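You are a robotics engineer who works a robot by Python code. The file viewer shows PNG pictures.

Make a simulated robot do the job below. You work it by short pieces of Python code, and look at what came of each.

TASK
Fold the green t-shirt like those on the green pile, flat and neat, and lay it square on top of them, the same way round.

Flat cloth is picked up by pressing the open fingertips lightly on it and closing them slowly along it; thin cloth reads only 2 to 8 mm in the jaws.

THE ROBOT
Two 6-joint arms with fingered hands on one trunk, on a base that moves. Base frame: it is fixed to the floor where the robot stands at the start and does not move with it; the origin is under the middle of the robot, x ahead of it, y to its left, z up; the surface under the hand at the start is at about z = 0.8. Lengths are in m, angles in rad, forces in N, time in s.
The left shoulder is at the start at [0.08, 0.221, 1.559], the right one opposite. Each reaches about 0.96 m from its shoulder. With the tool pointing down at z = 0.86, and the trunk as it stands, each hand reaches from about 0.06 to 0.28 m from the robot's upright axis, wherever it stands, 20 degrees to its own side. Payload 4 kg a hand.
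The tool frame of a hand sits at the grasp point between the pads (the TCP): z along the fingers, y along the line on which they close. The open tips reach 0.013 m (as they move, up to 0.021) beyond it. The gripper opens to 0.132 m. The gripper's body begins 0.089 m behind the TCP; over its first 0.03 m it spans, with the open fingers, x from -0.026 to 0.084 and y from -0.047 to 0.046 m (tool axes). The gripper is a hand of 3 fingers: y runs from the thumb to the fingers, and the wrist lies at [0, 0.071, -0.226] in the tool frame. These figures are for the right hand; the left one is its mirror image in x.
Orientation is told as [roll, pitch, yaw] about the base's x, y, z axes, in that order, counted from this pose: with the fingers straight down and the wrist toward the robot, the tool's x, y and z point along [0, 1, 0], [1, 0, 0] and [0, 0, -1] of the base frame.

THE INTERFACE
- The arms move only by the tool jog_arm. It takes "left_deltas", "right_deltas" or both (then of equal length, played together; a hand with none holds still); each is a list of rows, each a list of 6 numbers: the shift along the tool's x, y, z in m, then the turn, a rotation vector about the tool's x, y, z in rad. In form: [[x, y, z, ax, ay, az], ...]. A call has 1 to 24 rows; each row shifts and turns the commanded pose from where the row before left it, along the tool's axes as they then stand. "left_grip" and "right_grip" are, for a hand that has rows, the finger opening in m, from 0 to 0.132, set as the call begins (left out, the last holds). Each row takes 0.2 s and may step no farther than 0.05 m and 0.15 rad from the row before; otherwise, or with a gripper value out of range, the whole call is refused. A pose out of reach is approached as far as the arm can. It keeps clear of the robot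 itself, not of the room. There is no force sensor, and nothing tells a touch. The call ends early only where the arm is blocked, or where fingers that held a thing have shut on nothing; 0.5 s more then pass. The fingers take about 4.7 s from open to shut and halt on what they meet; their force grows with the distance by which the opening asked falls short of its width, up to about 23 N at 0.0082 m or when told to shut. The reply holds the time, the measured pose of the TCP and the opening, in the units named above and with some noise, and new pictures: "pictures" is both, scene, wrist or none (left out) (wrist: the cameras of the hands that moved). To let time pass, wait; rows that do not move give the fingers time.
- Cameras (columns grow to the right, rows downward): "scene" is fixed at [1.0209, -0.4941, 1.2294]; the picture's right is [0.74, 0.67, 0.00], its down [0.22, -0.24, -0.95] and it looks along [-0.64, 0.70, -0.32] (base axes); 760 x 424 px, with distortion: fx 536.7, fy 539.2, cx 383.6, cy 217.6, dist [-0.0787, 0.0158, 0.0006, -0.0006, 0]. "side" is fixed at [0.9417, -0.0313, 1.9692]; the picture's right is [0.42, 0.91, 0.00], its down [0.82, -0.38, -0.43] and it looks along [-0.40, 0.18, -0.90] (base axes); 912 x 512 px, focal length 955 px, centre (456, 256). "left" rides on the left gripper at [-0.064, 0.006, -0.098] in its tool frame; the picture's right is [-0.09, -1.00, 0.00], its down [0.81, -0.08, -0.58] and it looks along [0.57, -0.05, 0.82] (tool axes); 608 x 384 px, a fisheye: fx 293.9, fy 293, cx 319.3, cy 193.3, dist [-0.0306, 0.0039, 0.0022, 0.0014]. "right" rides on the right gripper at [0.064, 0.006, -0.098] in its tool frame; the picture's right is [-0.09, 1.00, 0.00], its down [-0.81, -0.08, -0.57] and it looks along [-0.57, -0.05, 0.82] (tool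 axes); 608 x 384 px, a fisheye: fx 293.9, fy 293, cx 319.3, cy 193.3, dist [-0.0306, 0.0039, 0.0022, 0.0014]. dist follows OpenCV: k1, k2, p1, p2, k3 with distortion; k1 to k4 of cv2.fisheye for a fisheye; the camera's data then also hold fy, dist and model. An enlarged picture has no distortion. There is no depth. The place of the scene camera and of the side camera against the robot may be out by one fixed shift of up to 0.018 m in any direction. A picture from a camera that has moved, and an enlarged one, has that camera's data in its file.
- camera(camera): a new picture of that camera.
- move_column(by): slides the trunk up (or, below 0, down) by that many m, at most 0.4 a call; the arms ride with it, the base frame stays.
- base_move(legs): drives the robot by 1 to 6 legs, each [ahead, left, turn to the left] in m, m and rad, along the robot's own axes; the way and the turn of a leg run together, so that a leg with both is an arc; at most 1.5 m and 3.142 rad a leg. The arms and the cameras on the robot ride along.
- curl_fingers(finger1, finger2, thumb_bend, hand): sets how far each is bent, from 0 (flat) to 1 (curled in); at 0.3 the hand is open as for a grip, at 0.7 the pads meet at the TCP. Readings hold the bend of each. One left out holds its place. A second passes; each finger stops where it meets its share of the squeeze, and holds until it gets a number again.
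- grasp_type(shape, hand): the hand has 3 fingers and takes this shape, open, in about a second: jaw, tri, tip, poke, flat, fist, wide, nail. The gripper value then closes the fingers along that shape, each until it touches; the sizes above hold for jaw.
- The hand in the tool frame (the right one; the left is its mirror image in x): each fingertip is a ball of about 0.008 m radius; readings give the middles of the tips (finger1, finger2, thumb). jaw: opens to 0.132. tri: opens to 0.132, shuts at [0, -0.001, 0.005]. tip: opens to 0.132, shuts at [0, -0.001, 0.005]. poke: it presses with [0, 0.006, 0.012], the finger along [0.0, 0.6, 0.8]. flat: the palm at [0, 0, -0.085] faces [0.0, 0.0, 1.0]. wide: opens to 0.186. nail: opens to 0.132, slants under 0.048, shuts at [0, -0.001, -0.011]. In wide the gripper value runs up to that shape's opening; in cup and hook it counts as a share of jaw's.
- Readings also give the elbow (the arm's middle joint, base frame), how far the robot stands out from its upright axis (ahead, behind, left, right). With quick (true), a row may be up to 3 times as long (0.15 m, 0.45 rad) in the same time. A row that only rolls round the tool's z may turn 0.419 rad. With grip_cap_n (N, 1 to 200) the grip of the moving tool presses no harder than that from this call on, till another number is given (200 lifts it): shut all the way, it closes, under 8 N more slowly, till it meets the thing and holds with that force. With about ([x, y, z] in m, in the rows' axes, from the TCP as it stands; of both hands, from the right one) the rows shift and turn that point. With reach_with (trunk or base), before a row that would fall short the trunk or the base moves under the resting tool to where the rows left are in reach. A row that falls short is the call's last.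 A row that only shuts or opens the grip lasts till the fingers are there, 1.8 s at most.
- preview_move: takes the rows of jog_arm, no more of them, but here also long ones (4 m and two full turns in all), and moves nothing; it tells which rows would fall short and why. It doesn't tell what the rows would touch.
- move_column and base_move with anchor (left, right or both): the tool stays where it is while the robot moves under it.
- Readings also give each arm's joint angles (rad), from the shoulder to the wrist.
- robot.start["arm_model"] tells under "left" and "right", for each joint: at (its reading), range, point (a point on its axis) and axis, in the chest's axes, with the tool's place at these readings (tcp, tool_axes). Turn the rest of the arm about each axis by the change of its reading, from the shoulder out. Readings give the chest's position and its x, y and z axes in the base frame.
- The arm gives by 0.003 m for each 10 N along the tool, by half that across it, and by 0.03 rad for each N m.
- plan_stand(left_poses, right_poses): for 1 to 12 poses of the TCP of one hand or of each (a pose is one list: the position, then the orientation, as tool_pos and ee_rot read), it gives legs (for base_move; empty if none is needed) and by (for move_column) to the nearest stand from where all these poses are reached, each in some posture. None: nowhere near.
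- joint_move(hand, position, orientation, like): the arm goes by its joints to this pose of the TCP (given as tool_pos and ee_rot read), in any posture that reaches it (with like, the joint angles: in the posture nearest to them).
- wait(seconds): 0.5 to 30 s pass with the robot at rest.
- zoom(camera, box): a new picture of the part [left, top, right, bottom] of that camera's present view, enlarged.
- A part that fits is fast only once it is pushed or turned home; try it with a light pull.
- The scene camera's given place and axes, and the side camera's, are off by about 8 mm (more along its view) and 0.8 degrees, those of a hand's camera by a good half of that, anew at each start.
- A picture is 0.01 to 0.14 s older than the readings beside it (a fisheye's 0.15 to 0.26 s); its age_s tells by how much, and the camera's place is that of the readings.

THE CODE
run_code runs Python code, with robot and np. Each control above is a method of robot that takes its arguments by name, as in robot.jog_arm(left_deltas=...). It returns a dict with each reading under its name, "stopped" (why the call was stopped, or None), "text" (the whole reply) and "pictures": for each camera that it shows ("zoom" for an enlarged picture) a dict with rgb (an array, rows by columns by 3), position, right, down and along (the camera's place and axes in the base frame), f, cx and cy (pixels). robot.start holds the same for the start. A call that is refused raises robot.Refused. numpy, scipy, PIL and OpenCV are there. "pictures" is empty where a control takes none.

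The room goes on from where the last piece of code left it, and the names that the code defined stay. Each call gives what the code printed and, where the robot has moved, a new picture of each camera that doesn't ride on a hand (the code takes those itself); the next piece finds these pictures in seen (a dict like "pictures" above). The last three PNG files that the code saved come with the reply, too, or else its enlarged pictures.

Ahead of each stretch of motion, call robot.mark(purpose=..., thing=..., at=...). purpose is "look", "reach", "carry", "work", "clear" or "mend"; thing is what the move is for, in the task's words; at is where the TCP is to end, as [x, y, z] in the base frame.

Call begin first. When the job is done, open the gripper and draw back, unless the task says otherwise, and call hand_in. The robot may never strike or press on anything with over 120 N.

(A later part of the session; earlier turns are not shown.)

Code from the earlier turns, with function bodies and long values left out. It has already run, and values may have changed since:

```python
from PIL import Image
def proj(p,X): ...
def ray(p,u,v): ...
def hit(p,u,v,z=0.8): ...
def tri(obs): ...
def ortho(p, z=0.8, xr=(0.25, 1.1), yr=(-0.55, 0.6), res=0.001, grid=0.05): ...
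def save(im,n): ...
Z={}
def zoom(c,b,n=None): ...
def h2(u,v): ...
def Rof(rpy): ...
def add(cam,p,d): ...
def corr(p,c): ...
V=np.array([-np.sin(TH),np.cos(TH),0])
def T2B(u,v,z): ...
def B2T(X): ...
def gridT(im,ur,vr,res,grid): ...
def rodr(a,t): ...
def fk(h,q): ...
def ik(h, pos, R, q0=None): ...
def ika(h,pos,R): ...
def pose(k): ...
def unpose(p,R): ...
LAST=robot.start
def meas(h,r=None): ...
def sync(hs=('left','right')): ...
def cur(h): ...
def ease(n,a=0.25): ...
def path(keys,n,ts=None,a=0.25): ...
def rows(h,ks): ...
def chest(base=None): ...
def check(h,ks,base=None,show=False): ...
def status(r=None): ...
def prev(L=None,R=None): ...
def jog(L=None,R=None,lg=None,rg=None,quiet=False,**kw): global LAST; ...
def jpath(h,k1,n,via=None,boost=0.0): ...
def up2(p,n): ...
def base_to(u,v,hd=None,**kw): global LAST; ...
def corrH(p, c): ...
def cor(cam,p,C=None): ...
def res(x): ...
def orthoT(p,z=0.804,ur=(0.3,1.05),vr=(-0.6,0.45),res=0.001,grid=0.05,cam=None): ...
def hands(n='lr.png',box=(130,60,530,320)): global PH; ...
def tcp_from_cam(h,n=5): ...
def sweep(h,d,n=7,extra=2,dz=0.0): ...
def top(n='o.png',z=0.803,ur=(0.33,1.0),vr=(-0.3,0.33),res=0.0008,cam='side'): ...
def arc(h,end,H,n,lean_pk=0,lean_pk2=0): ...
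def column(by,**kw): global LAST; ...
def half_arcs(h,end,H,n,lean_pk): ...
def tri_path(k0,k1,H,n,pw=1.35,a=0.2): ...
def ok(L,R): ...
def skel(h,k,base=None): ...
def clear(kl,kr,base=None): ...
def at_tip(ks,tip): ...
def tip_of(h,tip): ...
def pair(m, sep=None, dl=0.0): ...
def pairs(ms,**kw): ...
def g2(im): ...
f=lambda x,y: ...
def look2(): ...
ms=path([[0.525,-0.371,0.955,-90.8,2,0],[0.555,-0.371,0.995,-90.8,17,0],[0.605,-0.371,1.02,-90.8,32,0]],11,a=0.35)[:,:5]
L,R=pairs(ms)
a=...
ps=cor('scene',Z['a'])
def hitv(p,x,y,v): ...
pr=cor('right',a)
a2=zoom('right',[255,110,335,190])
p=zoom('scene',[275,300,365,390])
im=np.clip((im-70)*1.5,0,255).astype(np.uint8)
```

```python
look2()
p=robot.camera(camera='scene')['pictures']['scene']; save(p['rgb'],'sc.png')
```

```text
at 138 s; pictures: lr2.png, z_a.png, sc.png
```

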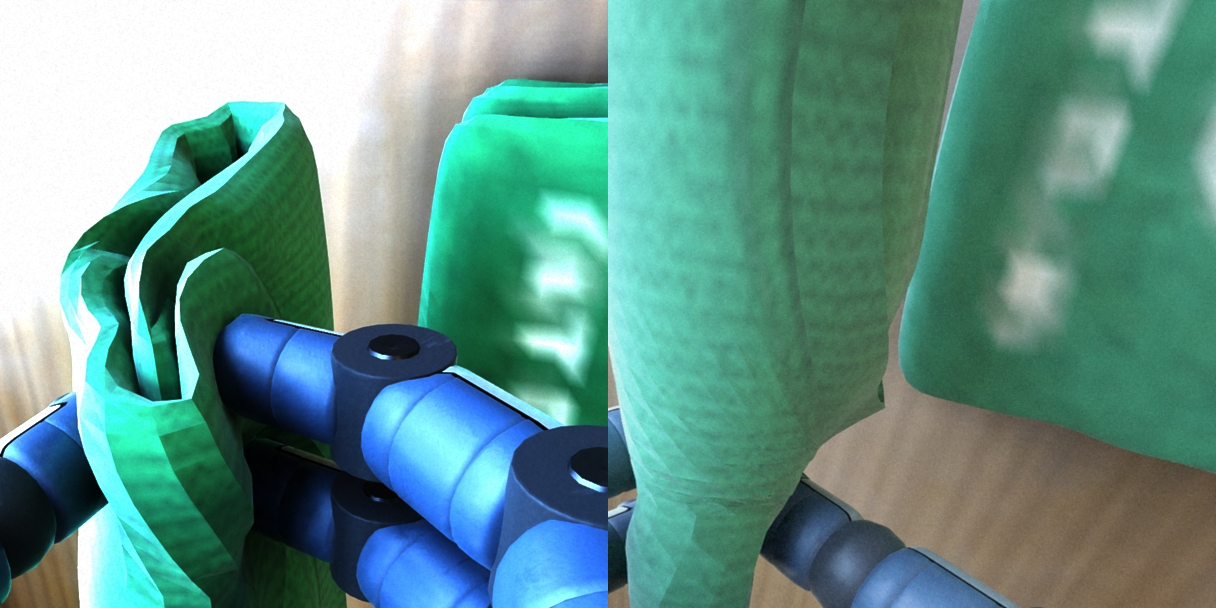

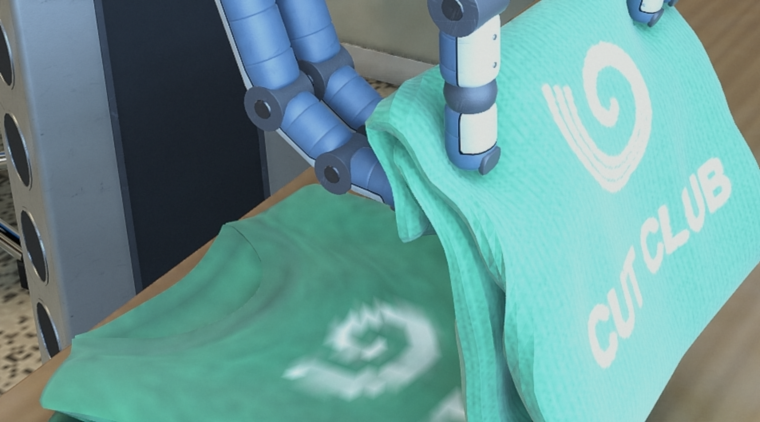

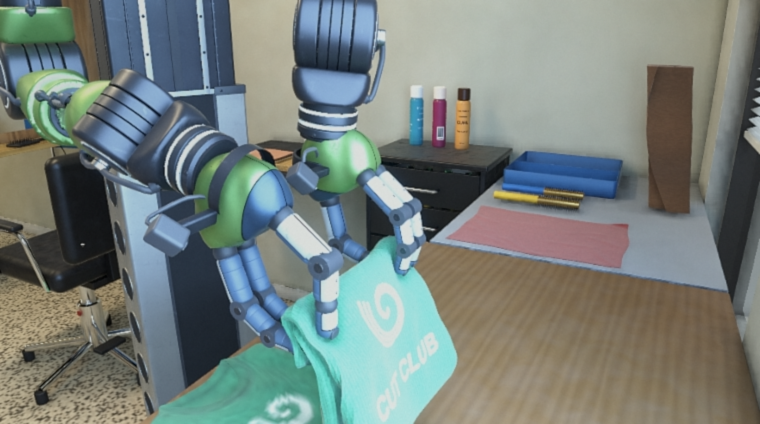

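```python
v0=-0.371; ps=-90.8
ms=path([[0.605,v0,1.02,ps,32,0],[0.585,v0,0.985,ps,26,0],[0.540,v0,0.945,ps,14,0],[0.497,v0,0.913,ps,-5,0]],10)[:,:5]
L,R=pairs(ms)
print(np.round(ms,3))
print([round(clear(a,b),3) for a,b in zip(L,R)][::3])
if ok(L,R):
    robot.mark(purpose='carry',thing='folded green t-shirt onto the green pile',at=[float(x) for x in T2B(0.497,v0,0.913)])
    jog(L,R)
    look2()
```

```text
[[  0.601  -0.371   1.012 -90.8    30.825]
 [  0.591  -0.371   0.993 -90.8    27.614]
 [  0.575  -0.371   0.974 -90.8    23.303]
 [  0.556  -0.371   0.958 -90.8    18.654]
 [  0.54   -0.371   0.945 -90.8    13.965]
 [  0.527  -0.371   0.935 -90.8     9.359]
 [  0.515  -0.371   0.926 -90.8     4.754]
 [  0.506  -0.371   0.918 -90.8     0.149]
 [  0.499  -0.371   0.914 -90.8    -3.577]
 [  0.497  -0.371   0.913 -90.8    -5.   ]]
Traceback (most recent call last):
  File "code70", line 5, in <module>
    print([round(clear(a,b),3) for a,b in zip(L,R)][::3])
           ~~~~~^^^^^^^^^^^^^^
TypeError: type tuple doesn't define __round__ method
at 138 s; pictures: none, as the robot has not moved
```

```python
print([clear(a,b) for a,b in zip(L,R)][::3])
if ok(L,R):
    robot.mark(purpose='carry',thing='folded green t-shirt onto the green pile',at=[float(x) for x in T2B(0.497,v0,0.913)])
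    jog(L,R)
    look2()
```

```text
[(0.02, 6, 4), (0.02, 6, 4), (0.02, 6, 4), (0.02, 6, 4)]
left_deltas 10 step 0.0247 0.082 min margin 0.11
right_deltas 10 step 0.0247 0.082 min margin 0.26
every row is in reach
t 140.2 stopped None base [ 0.154 -0.094] -24.4 cz 1.5746
  left [ 0.4971 -0.2989  0.9133] [-0.8 -4.8  0.1] err mm [-0.9 -1.   0.3] w 0.018 tips [[0.0156, 0.005], [0.0151, 0.0042], [-0.0132, 0.0018]] q [-0.517, 0.232, 0.0, 1.197, 0.637, -1.895, 0.986]
  right [ 0.4945 -0.4457  0.9122] [179.3  -5.    0.2] err mm [-1.5 -1.7 -0.8] w 0.0168 tips [[0.0122, 0.0041], [0.0128, 0.0048], [-0.0147, 0.0021]] q [-0.077, -0.134, 0.0, 1.658, 0.232, -0.951, 2.73]
at 142 s; pictures: scene, side, lr.png, lr2.png, z_a.png
```

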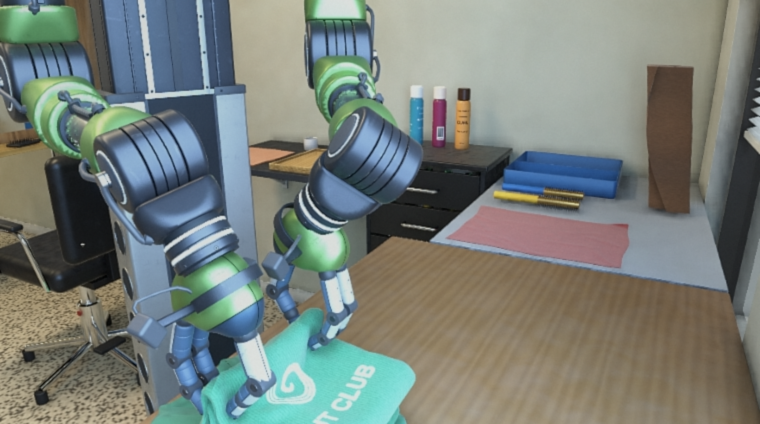

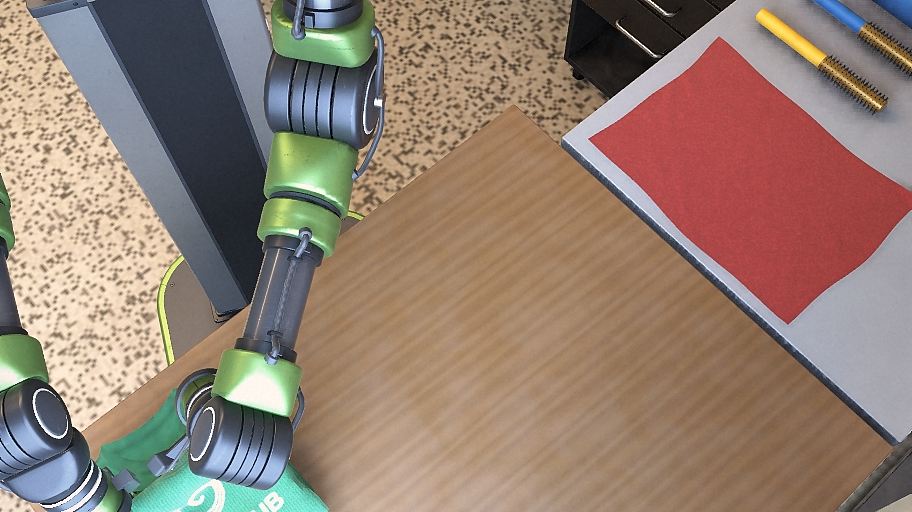

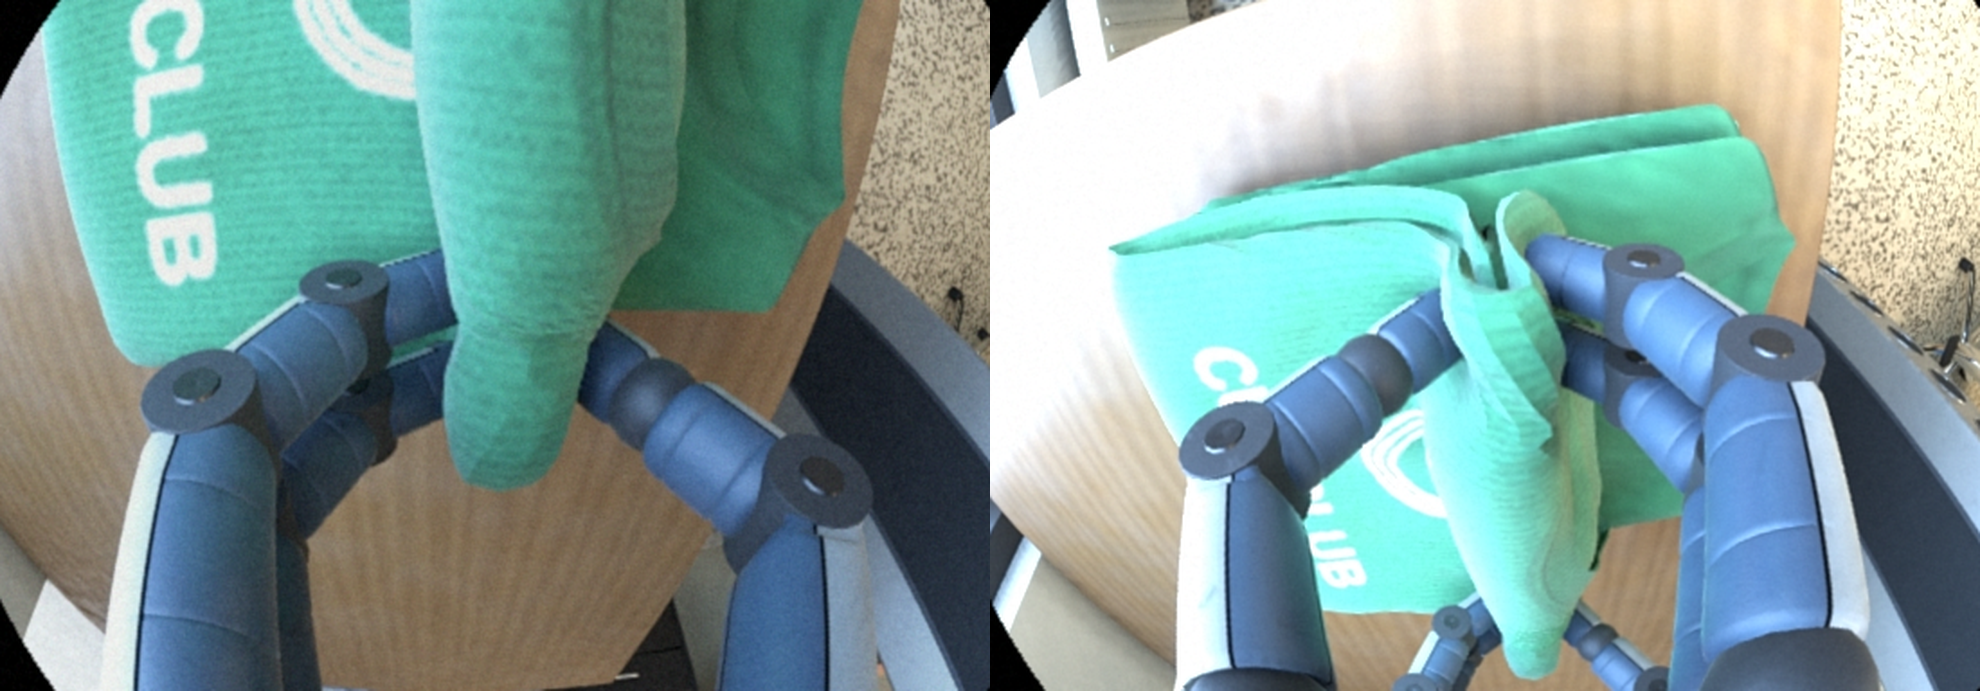

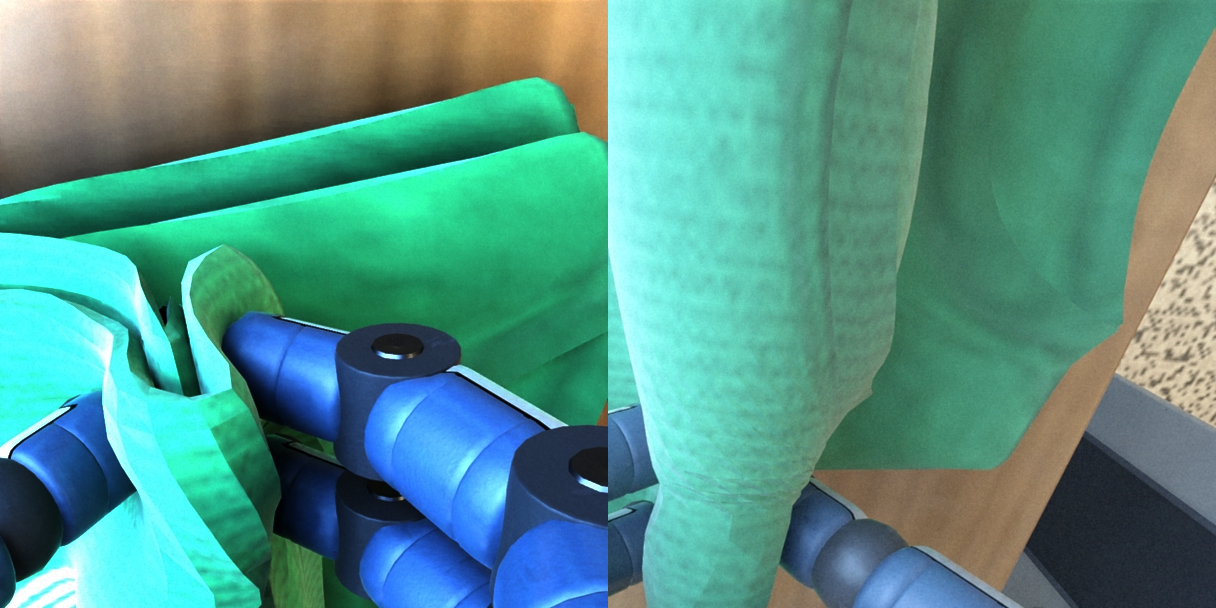

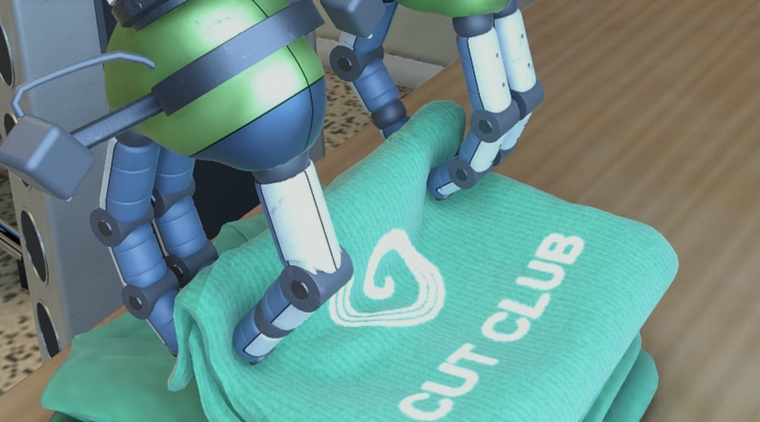

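```python
ims=[orthoT(PH[c],cam=c,z=0.882,ur=(0.33,0.70),vr=(-0.53,-0.22),res=0.0005) for c in('left','right')]
p=robot.camera(camera='scene')['pictures']['scene']
ims.append(orthoT(p,cam='scene',z=0.882,ur=(0.33,0.70),vr=(-0.53,-0.22),res=0.0005))
save(np.hstack(ims),'o.png')
```

```text
at 142 s; pictures: o.png
```

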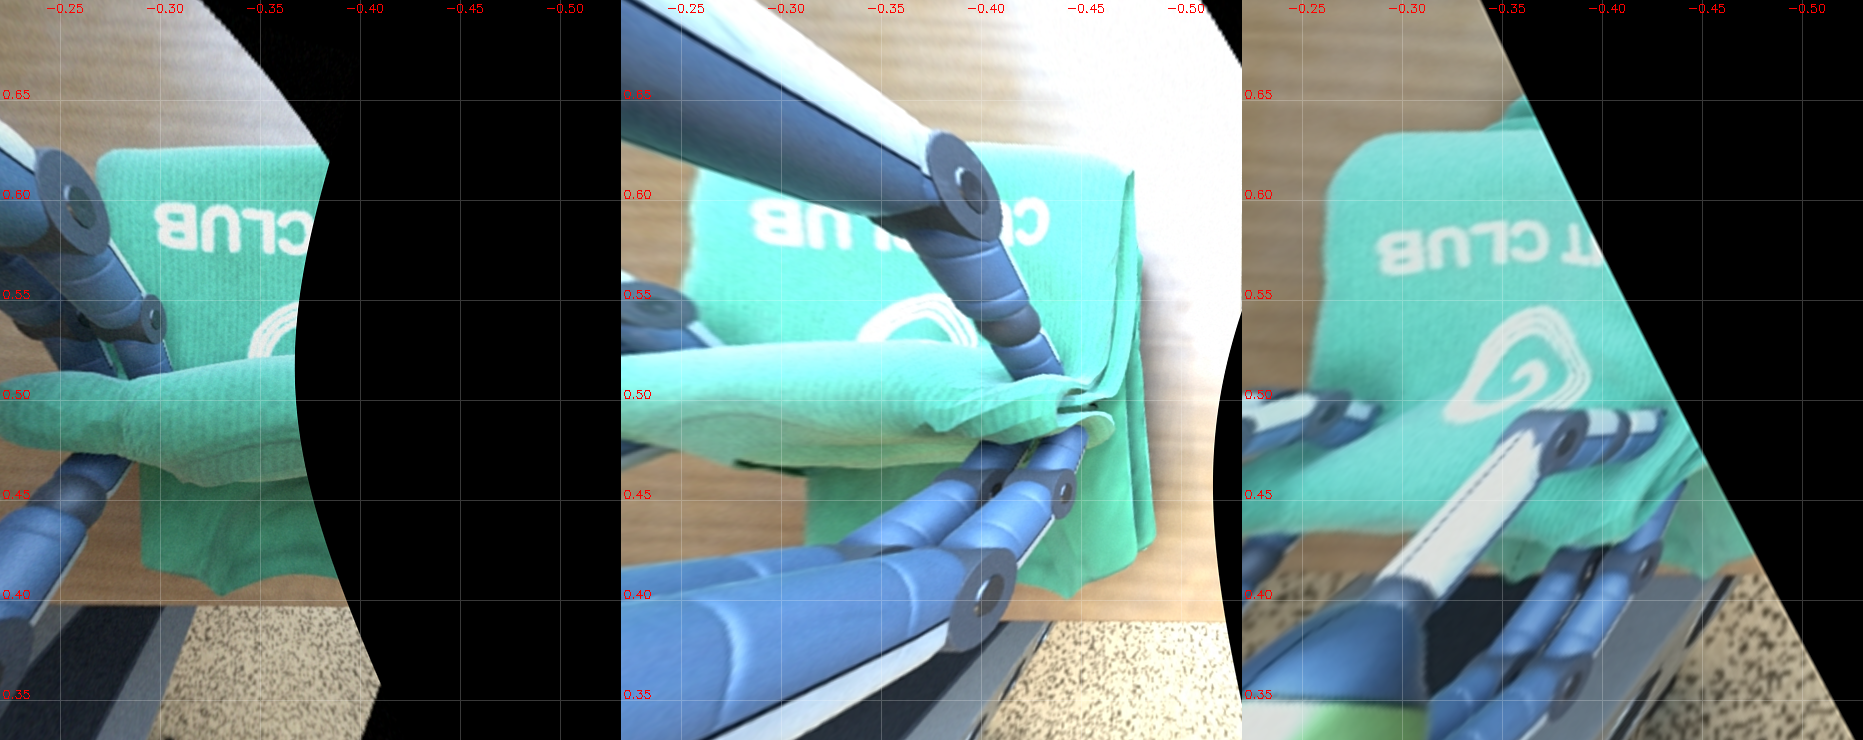

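```python
ms=path([[0.497,v0,0.913,ps,-5,0],[0.496,v0,0.903,ps,-7.5,0],[0.503,v0,0.893,ps,-7.5,0],[0.511,v0,0.887,ps,-4,0]],5)[:,:5]
L,R=pairs(ms)
print(np.round(ms,3))
if ok(L,R):
    robot.mark(purpose='carry',thing='folded green t-shirt onto the green pile',at=[float(x) for x in T2B(0.511,v0,0.887)])
    jog(L,R)
    look2()
```

```text
[[  0.496  -0.371   0.909 -90.8    -6.606]
 [  0.497  -0.371   0.9   -90.8    -7.5  ]
 [  0.504  -0.371   0.892 -90.8    -7.433]
 [  0.509  -0.371   0.888 -90.8    -5.714]
 [  0.511  -0.371   0.887 -90.8    -4.   ]]
left_deltas 5 step 0.0109 0.03 min margin 0.11
right_deltas 5 step 0.0109 0.03 min margin 0.25
every row is in reach
t 143.7 stopped None base [ 0.154 -0.094] -24.4 cz 1.5747
  left [ 0.5107 -0.2993  0.8887] [-0.9 -4.2 -0.1] err mm [-1.3 -1.3  1.7] w 0.0178 tips [[0.0146, 0.0039], [0.0163, 0.0044], [-0.0132, 0.0018]] q [-0.496, 0.279, 0.0, 1.058, 0.602, -1.826, 0.909]
  right [ 0.5086 -0.4458  0.888 ] [179.3  -4.1   0.3] err mm [-1.3 -1.8  1. ] w 0.017 tips [[0.0122, 0.0041], [0.0128, 0.0048], [-0.0147, 0.0021]] q [-0.086, -0.091, 0.0, 1.539, 0.253, -0.864, 2.71]
at 148 s; pictures: scene, side, lr.png, lr2.png, z_a.png
```

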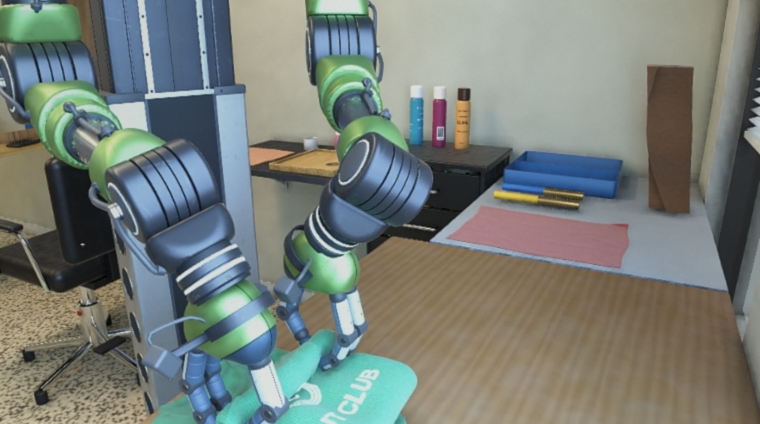

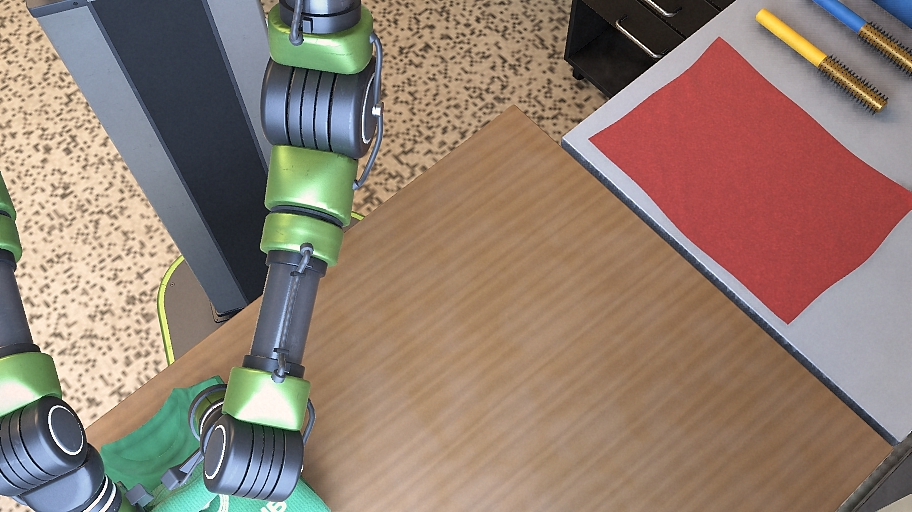

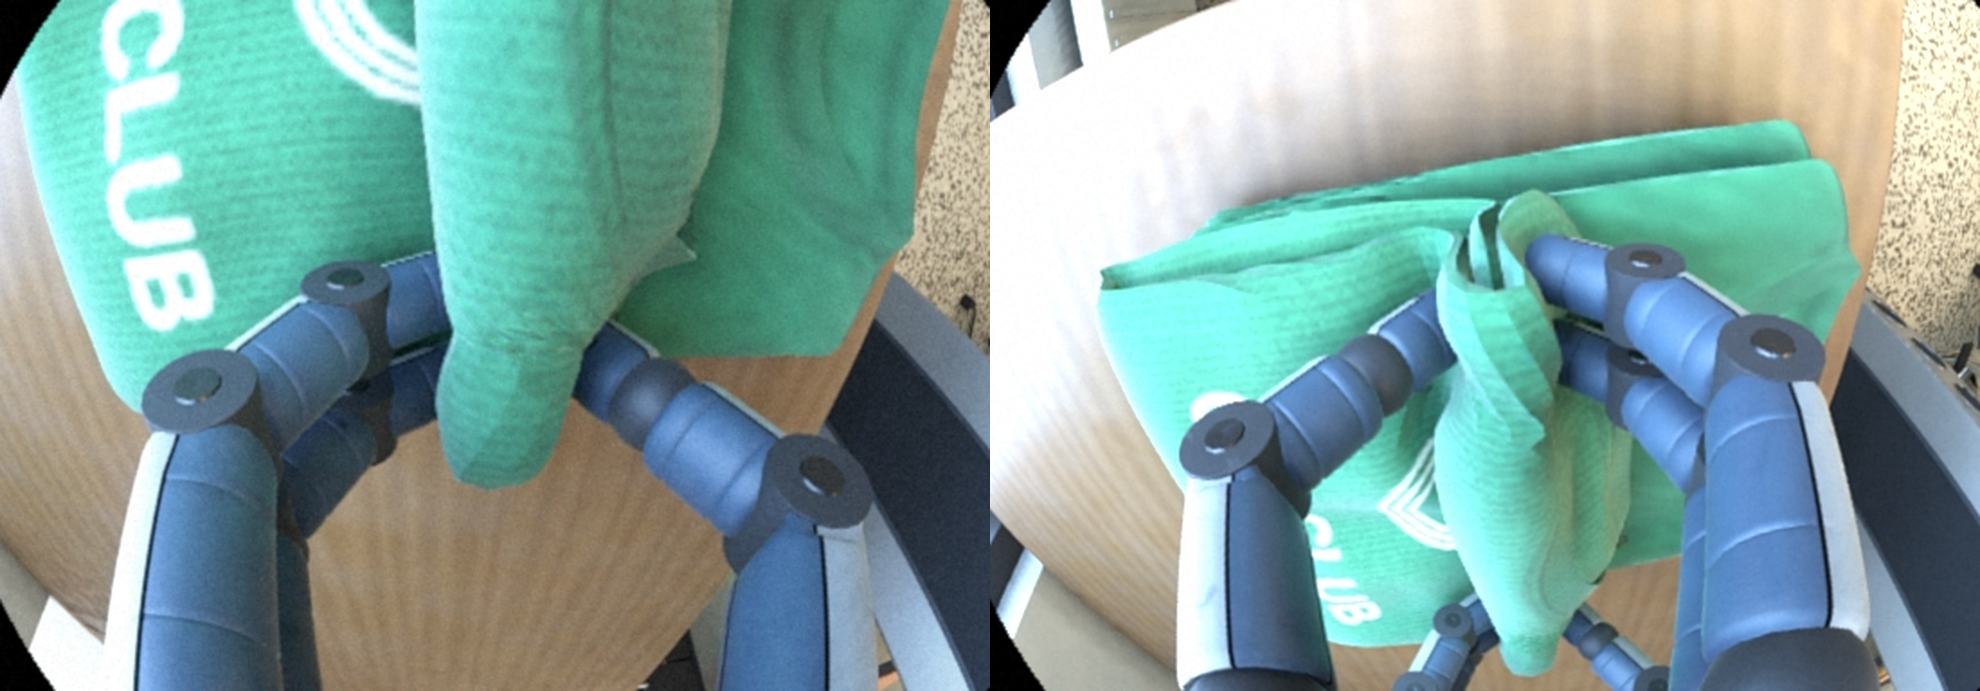

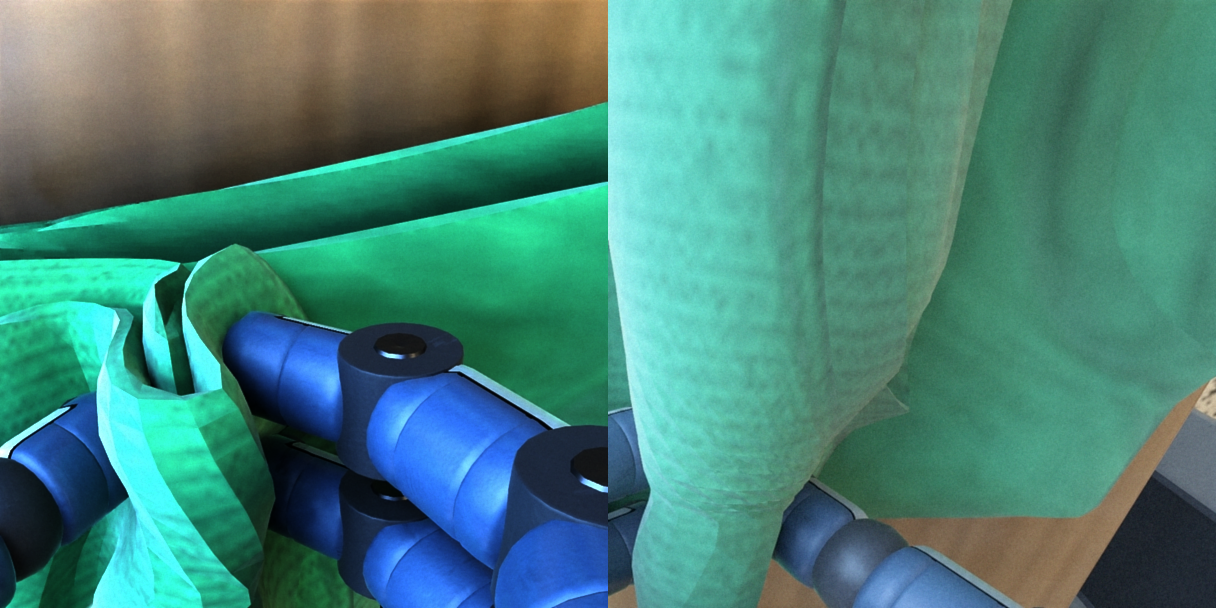

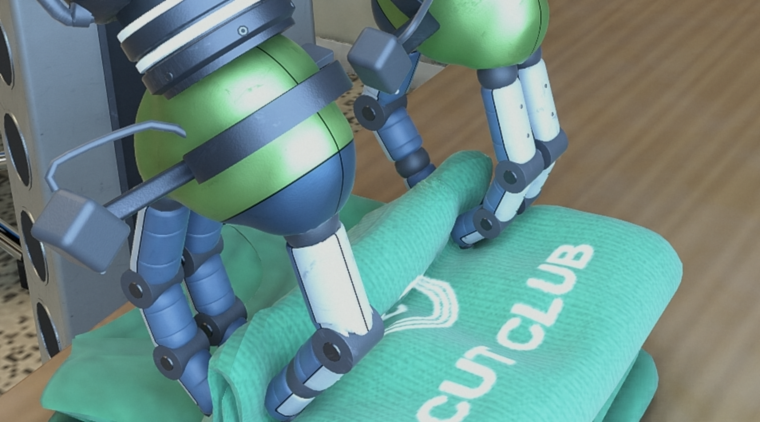

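```python
a=zoom('right',[270,85,370,185]); Z['rb']=a
b=zoom('scene',[195,380,275,424]); 
save(g2(a['rgb']),'a.png'); save(b['rgb'],'b.png')
ims=[orthoT(PH[c],cam=c,z=0.882,ur=(0.33,0.70),vr=(-0.53,-0.22),res=0.0005) for c in('left','right')]
p=robot.camera(camera='scene')['pictures']['scene']
ims.append(orthoT(p,cam='scene',z=0.882,ur=(0.33,0.70),vr=(-0.53,-0.22),res=0.0005))
save(np.hstack(ims),'o.png')
```

```text
at 153 s; pictures: a.png, b.png, o.png
```

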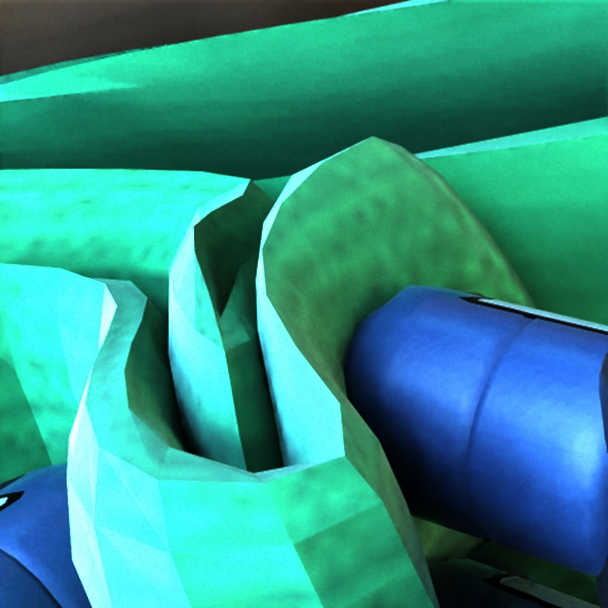

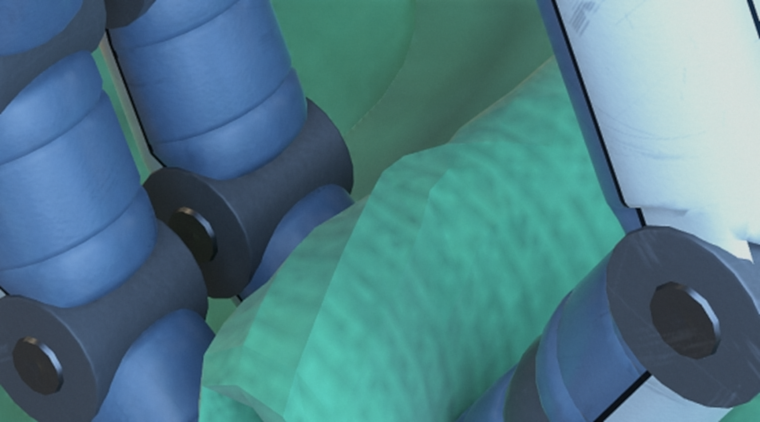

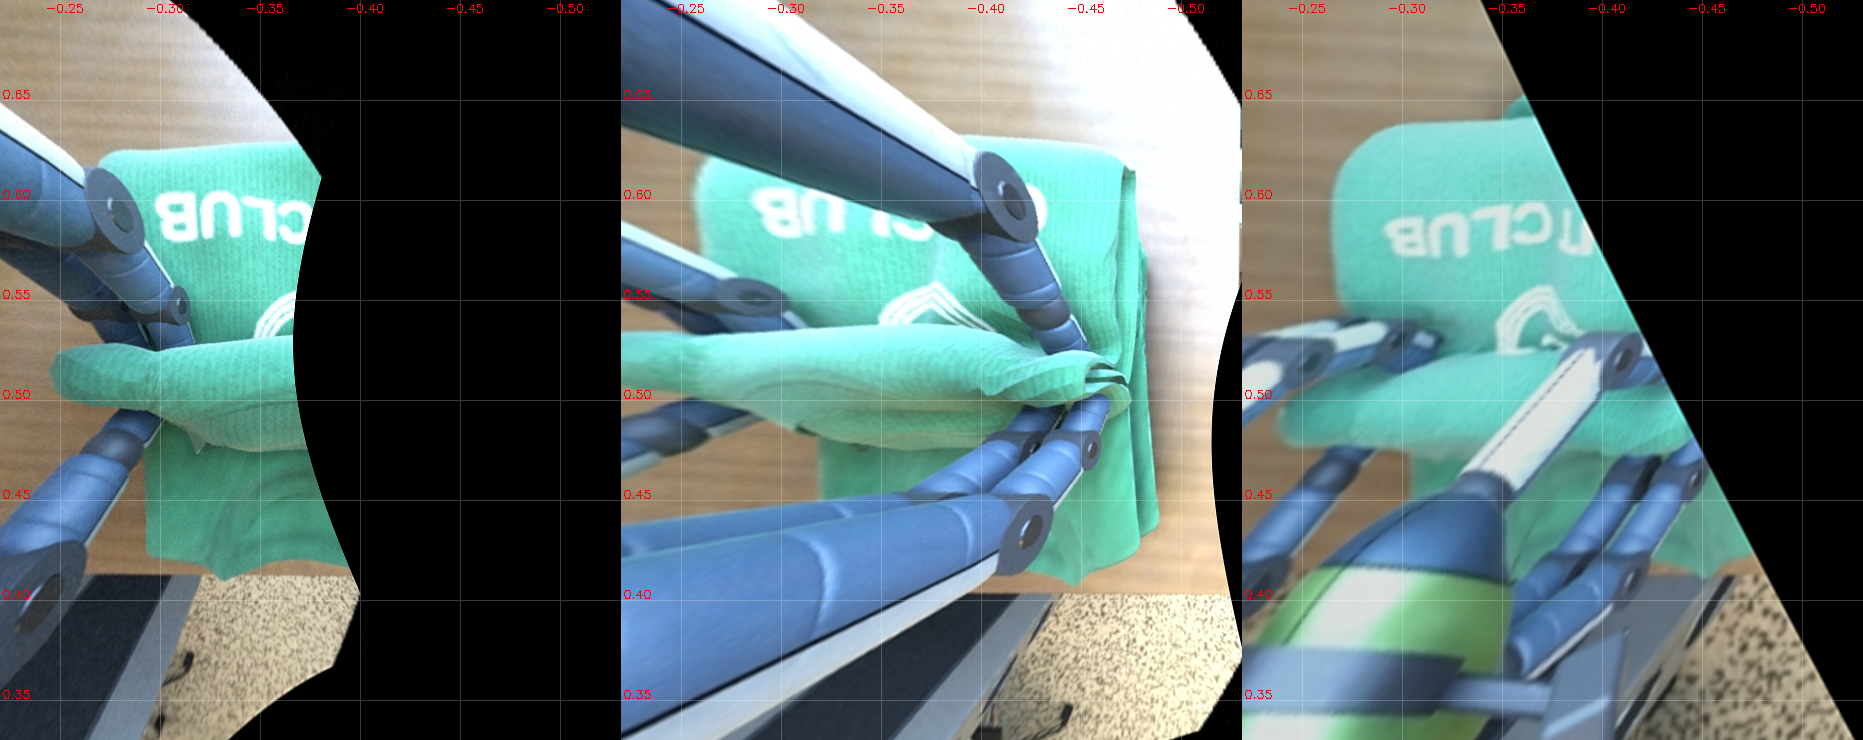

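```python
ms=path([[0.511,v0,0.887,ps,-4,0],[0.499,v0,0.8845,ps,-1,0],[0.483,v0,0.882,ps,8,0]],7,a=0.15)[:,:5]
ms=np.vstack([ms,ms[-1:]])
L,R=pairs(ms)
print(np.round(ms,3))
if ok(L,R):
    robot.mark(purpose='work',thing='spread the collar end of the green t-shirt flat on the pile',at=[float(x) for x in T2B(0.483,v0,0.882)])
    jog(L,R,lg=0.046,rg=0.046)
    look2()
```

```text
[[  0.505  -0.371   0.886 -90.8    -2.717]
 [  0.499  -0.371   0.884 -90.8    -0.83 ]
 [  0.494  -0.371   0.884 -90.8     1.057]
 [  0.489  -0.371   0.883 -90.8     2.943]
 [  0.486  -0.371   0.882 -90.8     4.83 ]
 [  0.484  -0.371   0.882 -90.8     6.717]
 [  0.483  -0.371   0.882 -90.8     8.   ]
 [  0.483  -0.371   0.882 -90.8     8.   ]]
left_deltas 8 step 0.0068 0.033 min margin 0.2
right_deltas 8 step 0.0068 0.033 min margin 0.3
every row is in reach
t 158.9 stopped None base [ 0.154 -0.094] -24.4 cz 1.5746
  left [ 0.4833 -0.2991  0.8827] [-0.8  7.9 -0.2] err mm [-0.7 -1.1  0.7] w 0.0324 tips [[0.0235, 0.0051], [0.0232, 0.0051], [-0.0248, 0.0025]] q [-0.637, 0.141, 0.0, 1.269, 0.483, -1.696, 1.037]
  right [ 0.4805 -0.446   0.8821] [179.3   8.1   0. ] err mm [-1.5 -2.   0.1] w 0.0305 tips [[0.0223, 0.005], [0.0221, 0.0049], [-0.0239, 0.0043]] q [0.005, -0.26, 0.0, 1.627, 0.527, -0.641, 2.417]
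at 159 s; pictures: scene, side, lr.png, lr2.png, z_a.png
```

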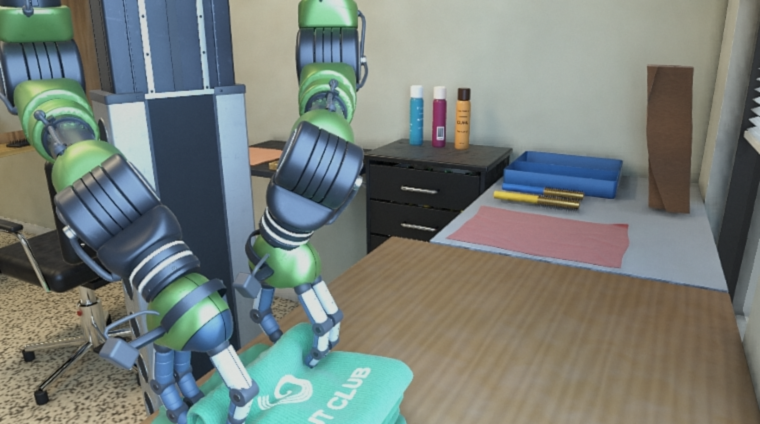

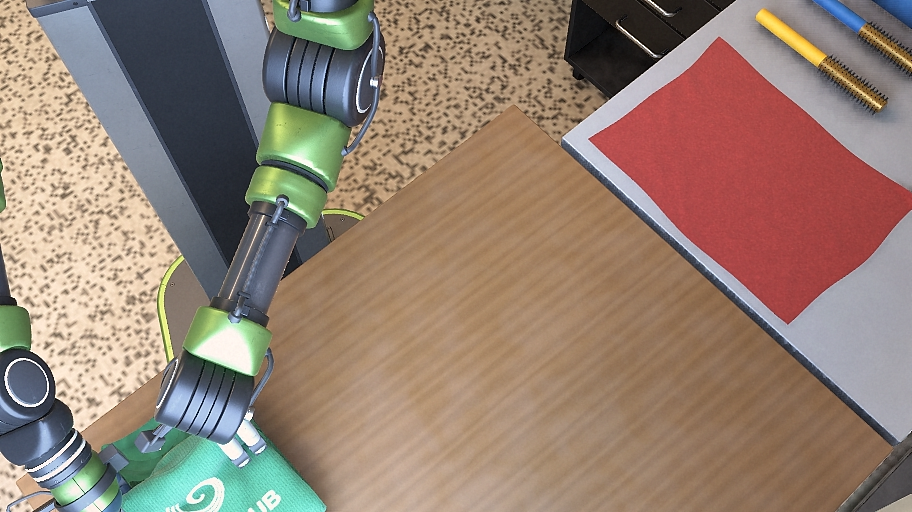

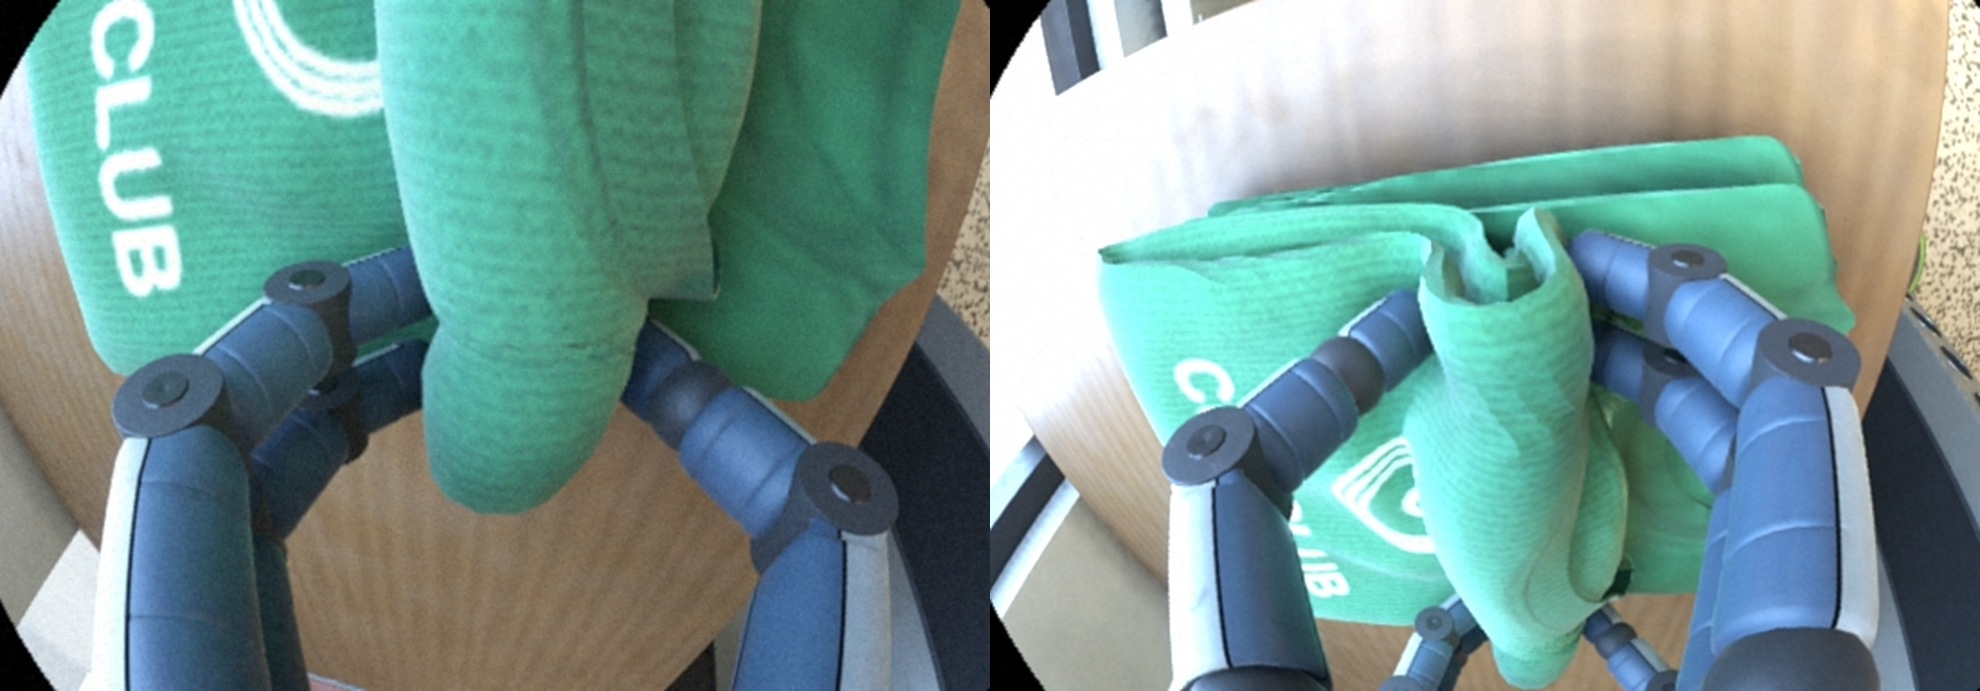

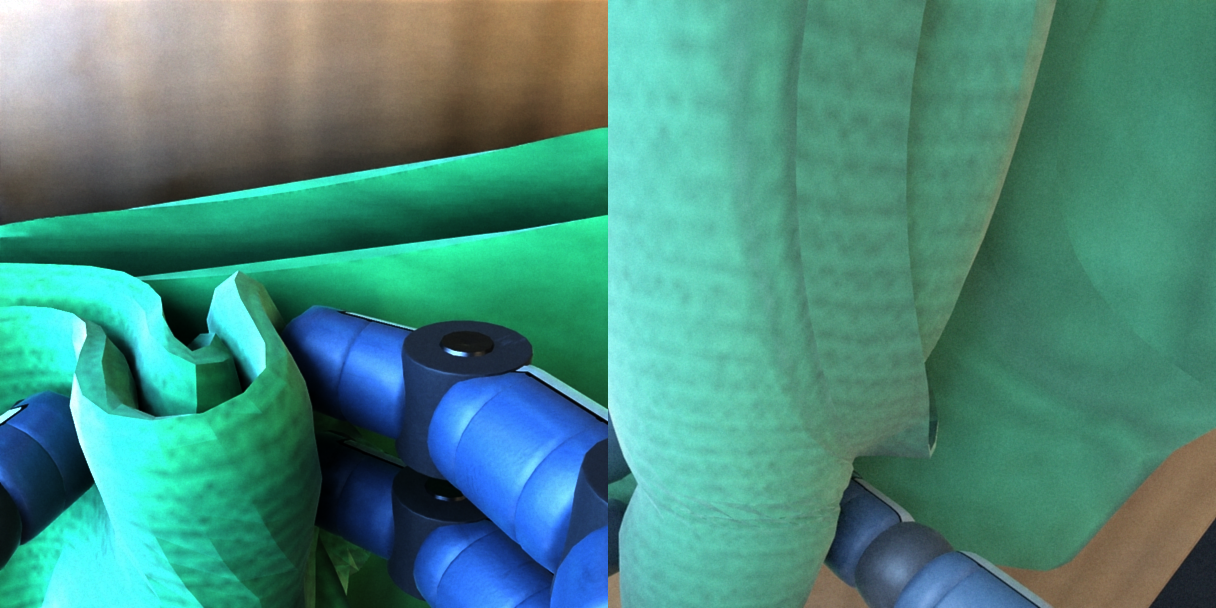

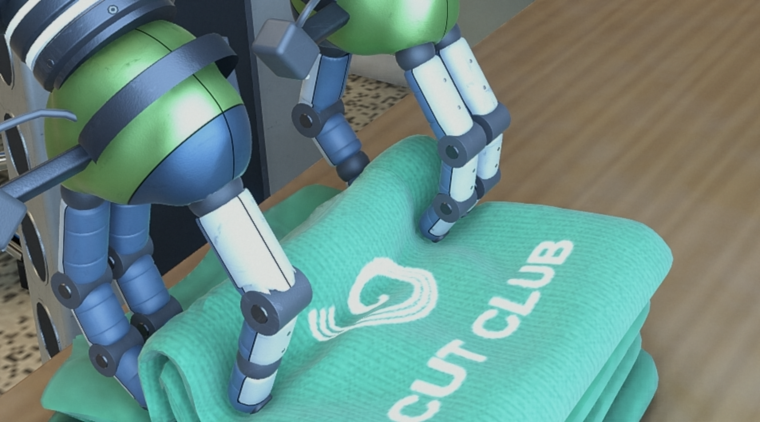

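```python
print(LAST['text'][:2500])
pl=cor('left',PH['left']); pr=cor('right',PH['right'])
X,e=tri([(pl,430,164),(pr,385.6,322)]); print('left collar tip',B2T(X).round(3),e)
for nm,(x,y) in dict(tailend=(328,129),heminner=(300,133),hemapex=(314,157),hemend=(320,150),apex=(306,176)).items():
    print(nm,[hitv(pr,x,y,v).round(3) for v in(-0.47,-0.46)])
ims=[orthoT(PH[c],cam=c,z=0.865,ur=(0.33,0.70),vr=(-0.53,-0.22),res=0.0005) for c in('left','right')]
p=robot.camera(camera='side')['pictures']['side']
ims.append(orthoT(p,cam='side',z=0.865,ur=(0.33,0.70),vr=(-0.53,-0.22),res=0.0005))
save(np.hstack(ims),'o.png')
a=zoom('right',[300,150,480,380]); save(g2(a['rgb']),'a.png')
```

```text
time_s: 158.9
left_tool_pos: [0.5491, -0.1466, 0.8827]
left_ee_rot: [-0.002, -0.138, 0.279]
left_grip_width: 0.0324
left_shape: jaw
left_bend: [0.61, 0.61, 0.6]
left_fingertips: [[-0.0114, 0.0235, 0.0051], [0.0122, 0.0232, 0.0051], [-0.0007, -0.0248, 0.0025]]
left_joint angles: [-0.637, 0.141, 0.0, 1.269, 0.483, -1.696, 1.037]
left_elbow: [0.347, 0.095, 1.209]
right_tool_pos: [0.5889, -0.2881, 0.8821]
right_ee_rot: [-0.002, 0.141, -2.861]
right_grip_width: 0.0305
right_shape: jaw
right_bend: [0.62, 0.61, 0.61]
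right_fingertips: [[0.0123, 0.0223, 0.005], [-0.0116, 0.0221, 0.0049], [0.0002, -0.0239, 0.0043]]
right_joint angles: [0.005, -0.26, 0.0, 1.627, 0.527, -0.641, 2.417]
right_elbow: [0.166, -0.272, 1.203]
left joints allow a turn about the tool's z of: [4.189, -1.745]
right joints allow a turn about the tool's z of: [0.175, -5.76]
trunk travel left (down, up): [-0.827, 0.013]
robot x, y, heading: [0.1741, -0.0452, -0.132]
stands out: [0.5, 0.29, 0.32, 0.29]
chest position: [0.1757, -0.0518, 1.5746]
chest axes: [[0.9917, -0.1288, -0.0012], [0.1288, 0.9917, 0.0005], [0.0011, -0.0006, 1.0]]
left collar tip [ 0.443 -0.312  0.872] [array([-4.1, -2.1]), array([2.2, 0.9])]
tailend [array([ 0.474, -0.47 ,  0.886]), array([ 0.477, -0.46 ,  0.862])]
heminner [array([ 0.483, -0.47 ,  0.889]), array([ 0.489, -0.46 ,  0.866])]
hemapex [array([ 0.475, -0.47 ,  0.907]), array([ 0.479, -0.46 ,  0.888])]
hemend [array([ 0.474, -0.47 ,  0.902]), array([ 0.478, -0.46 ,  0.883])]
apex [array([ 0.476, -0.47 ,  0.917]), array([ 0.48 , -0.46 ,  0.901])]
at 159 s; pictures: o.png, a.png
```

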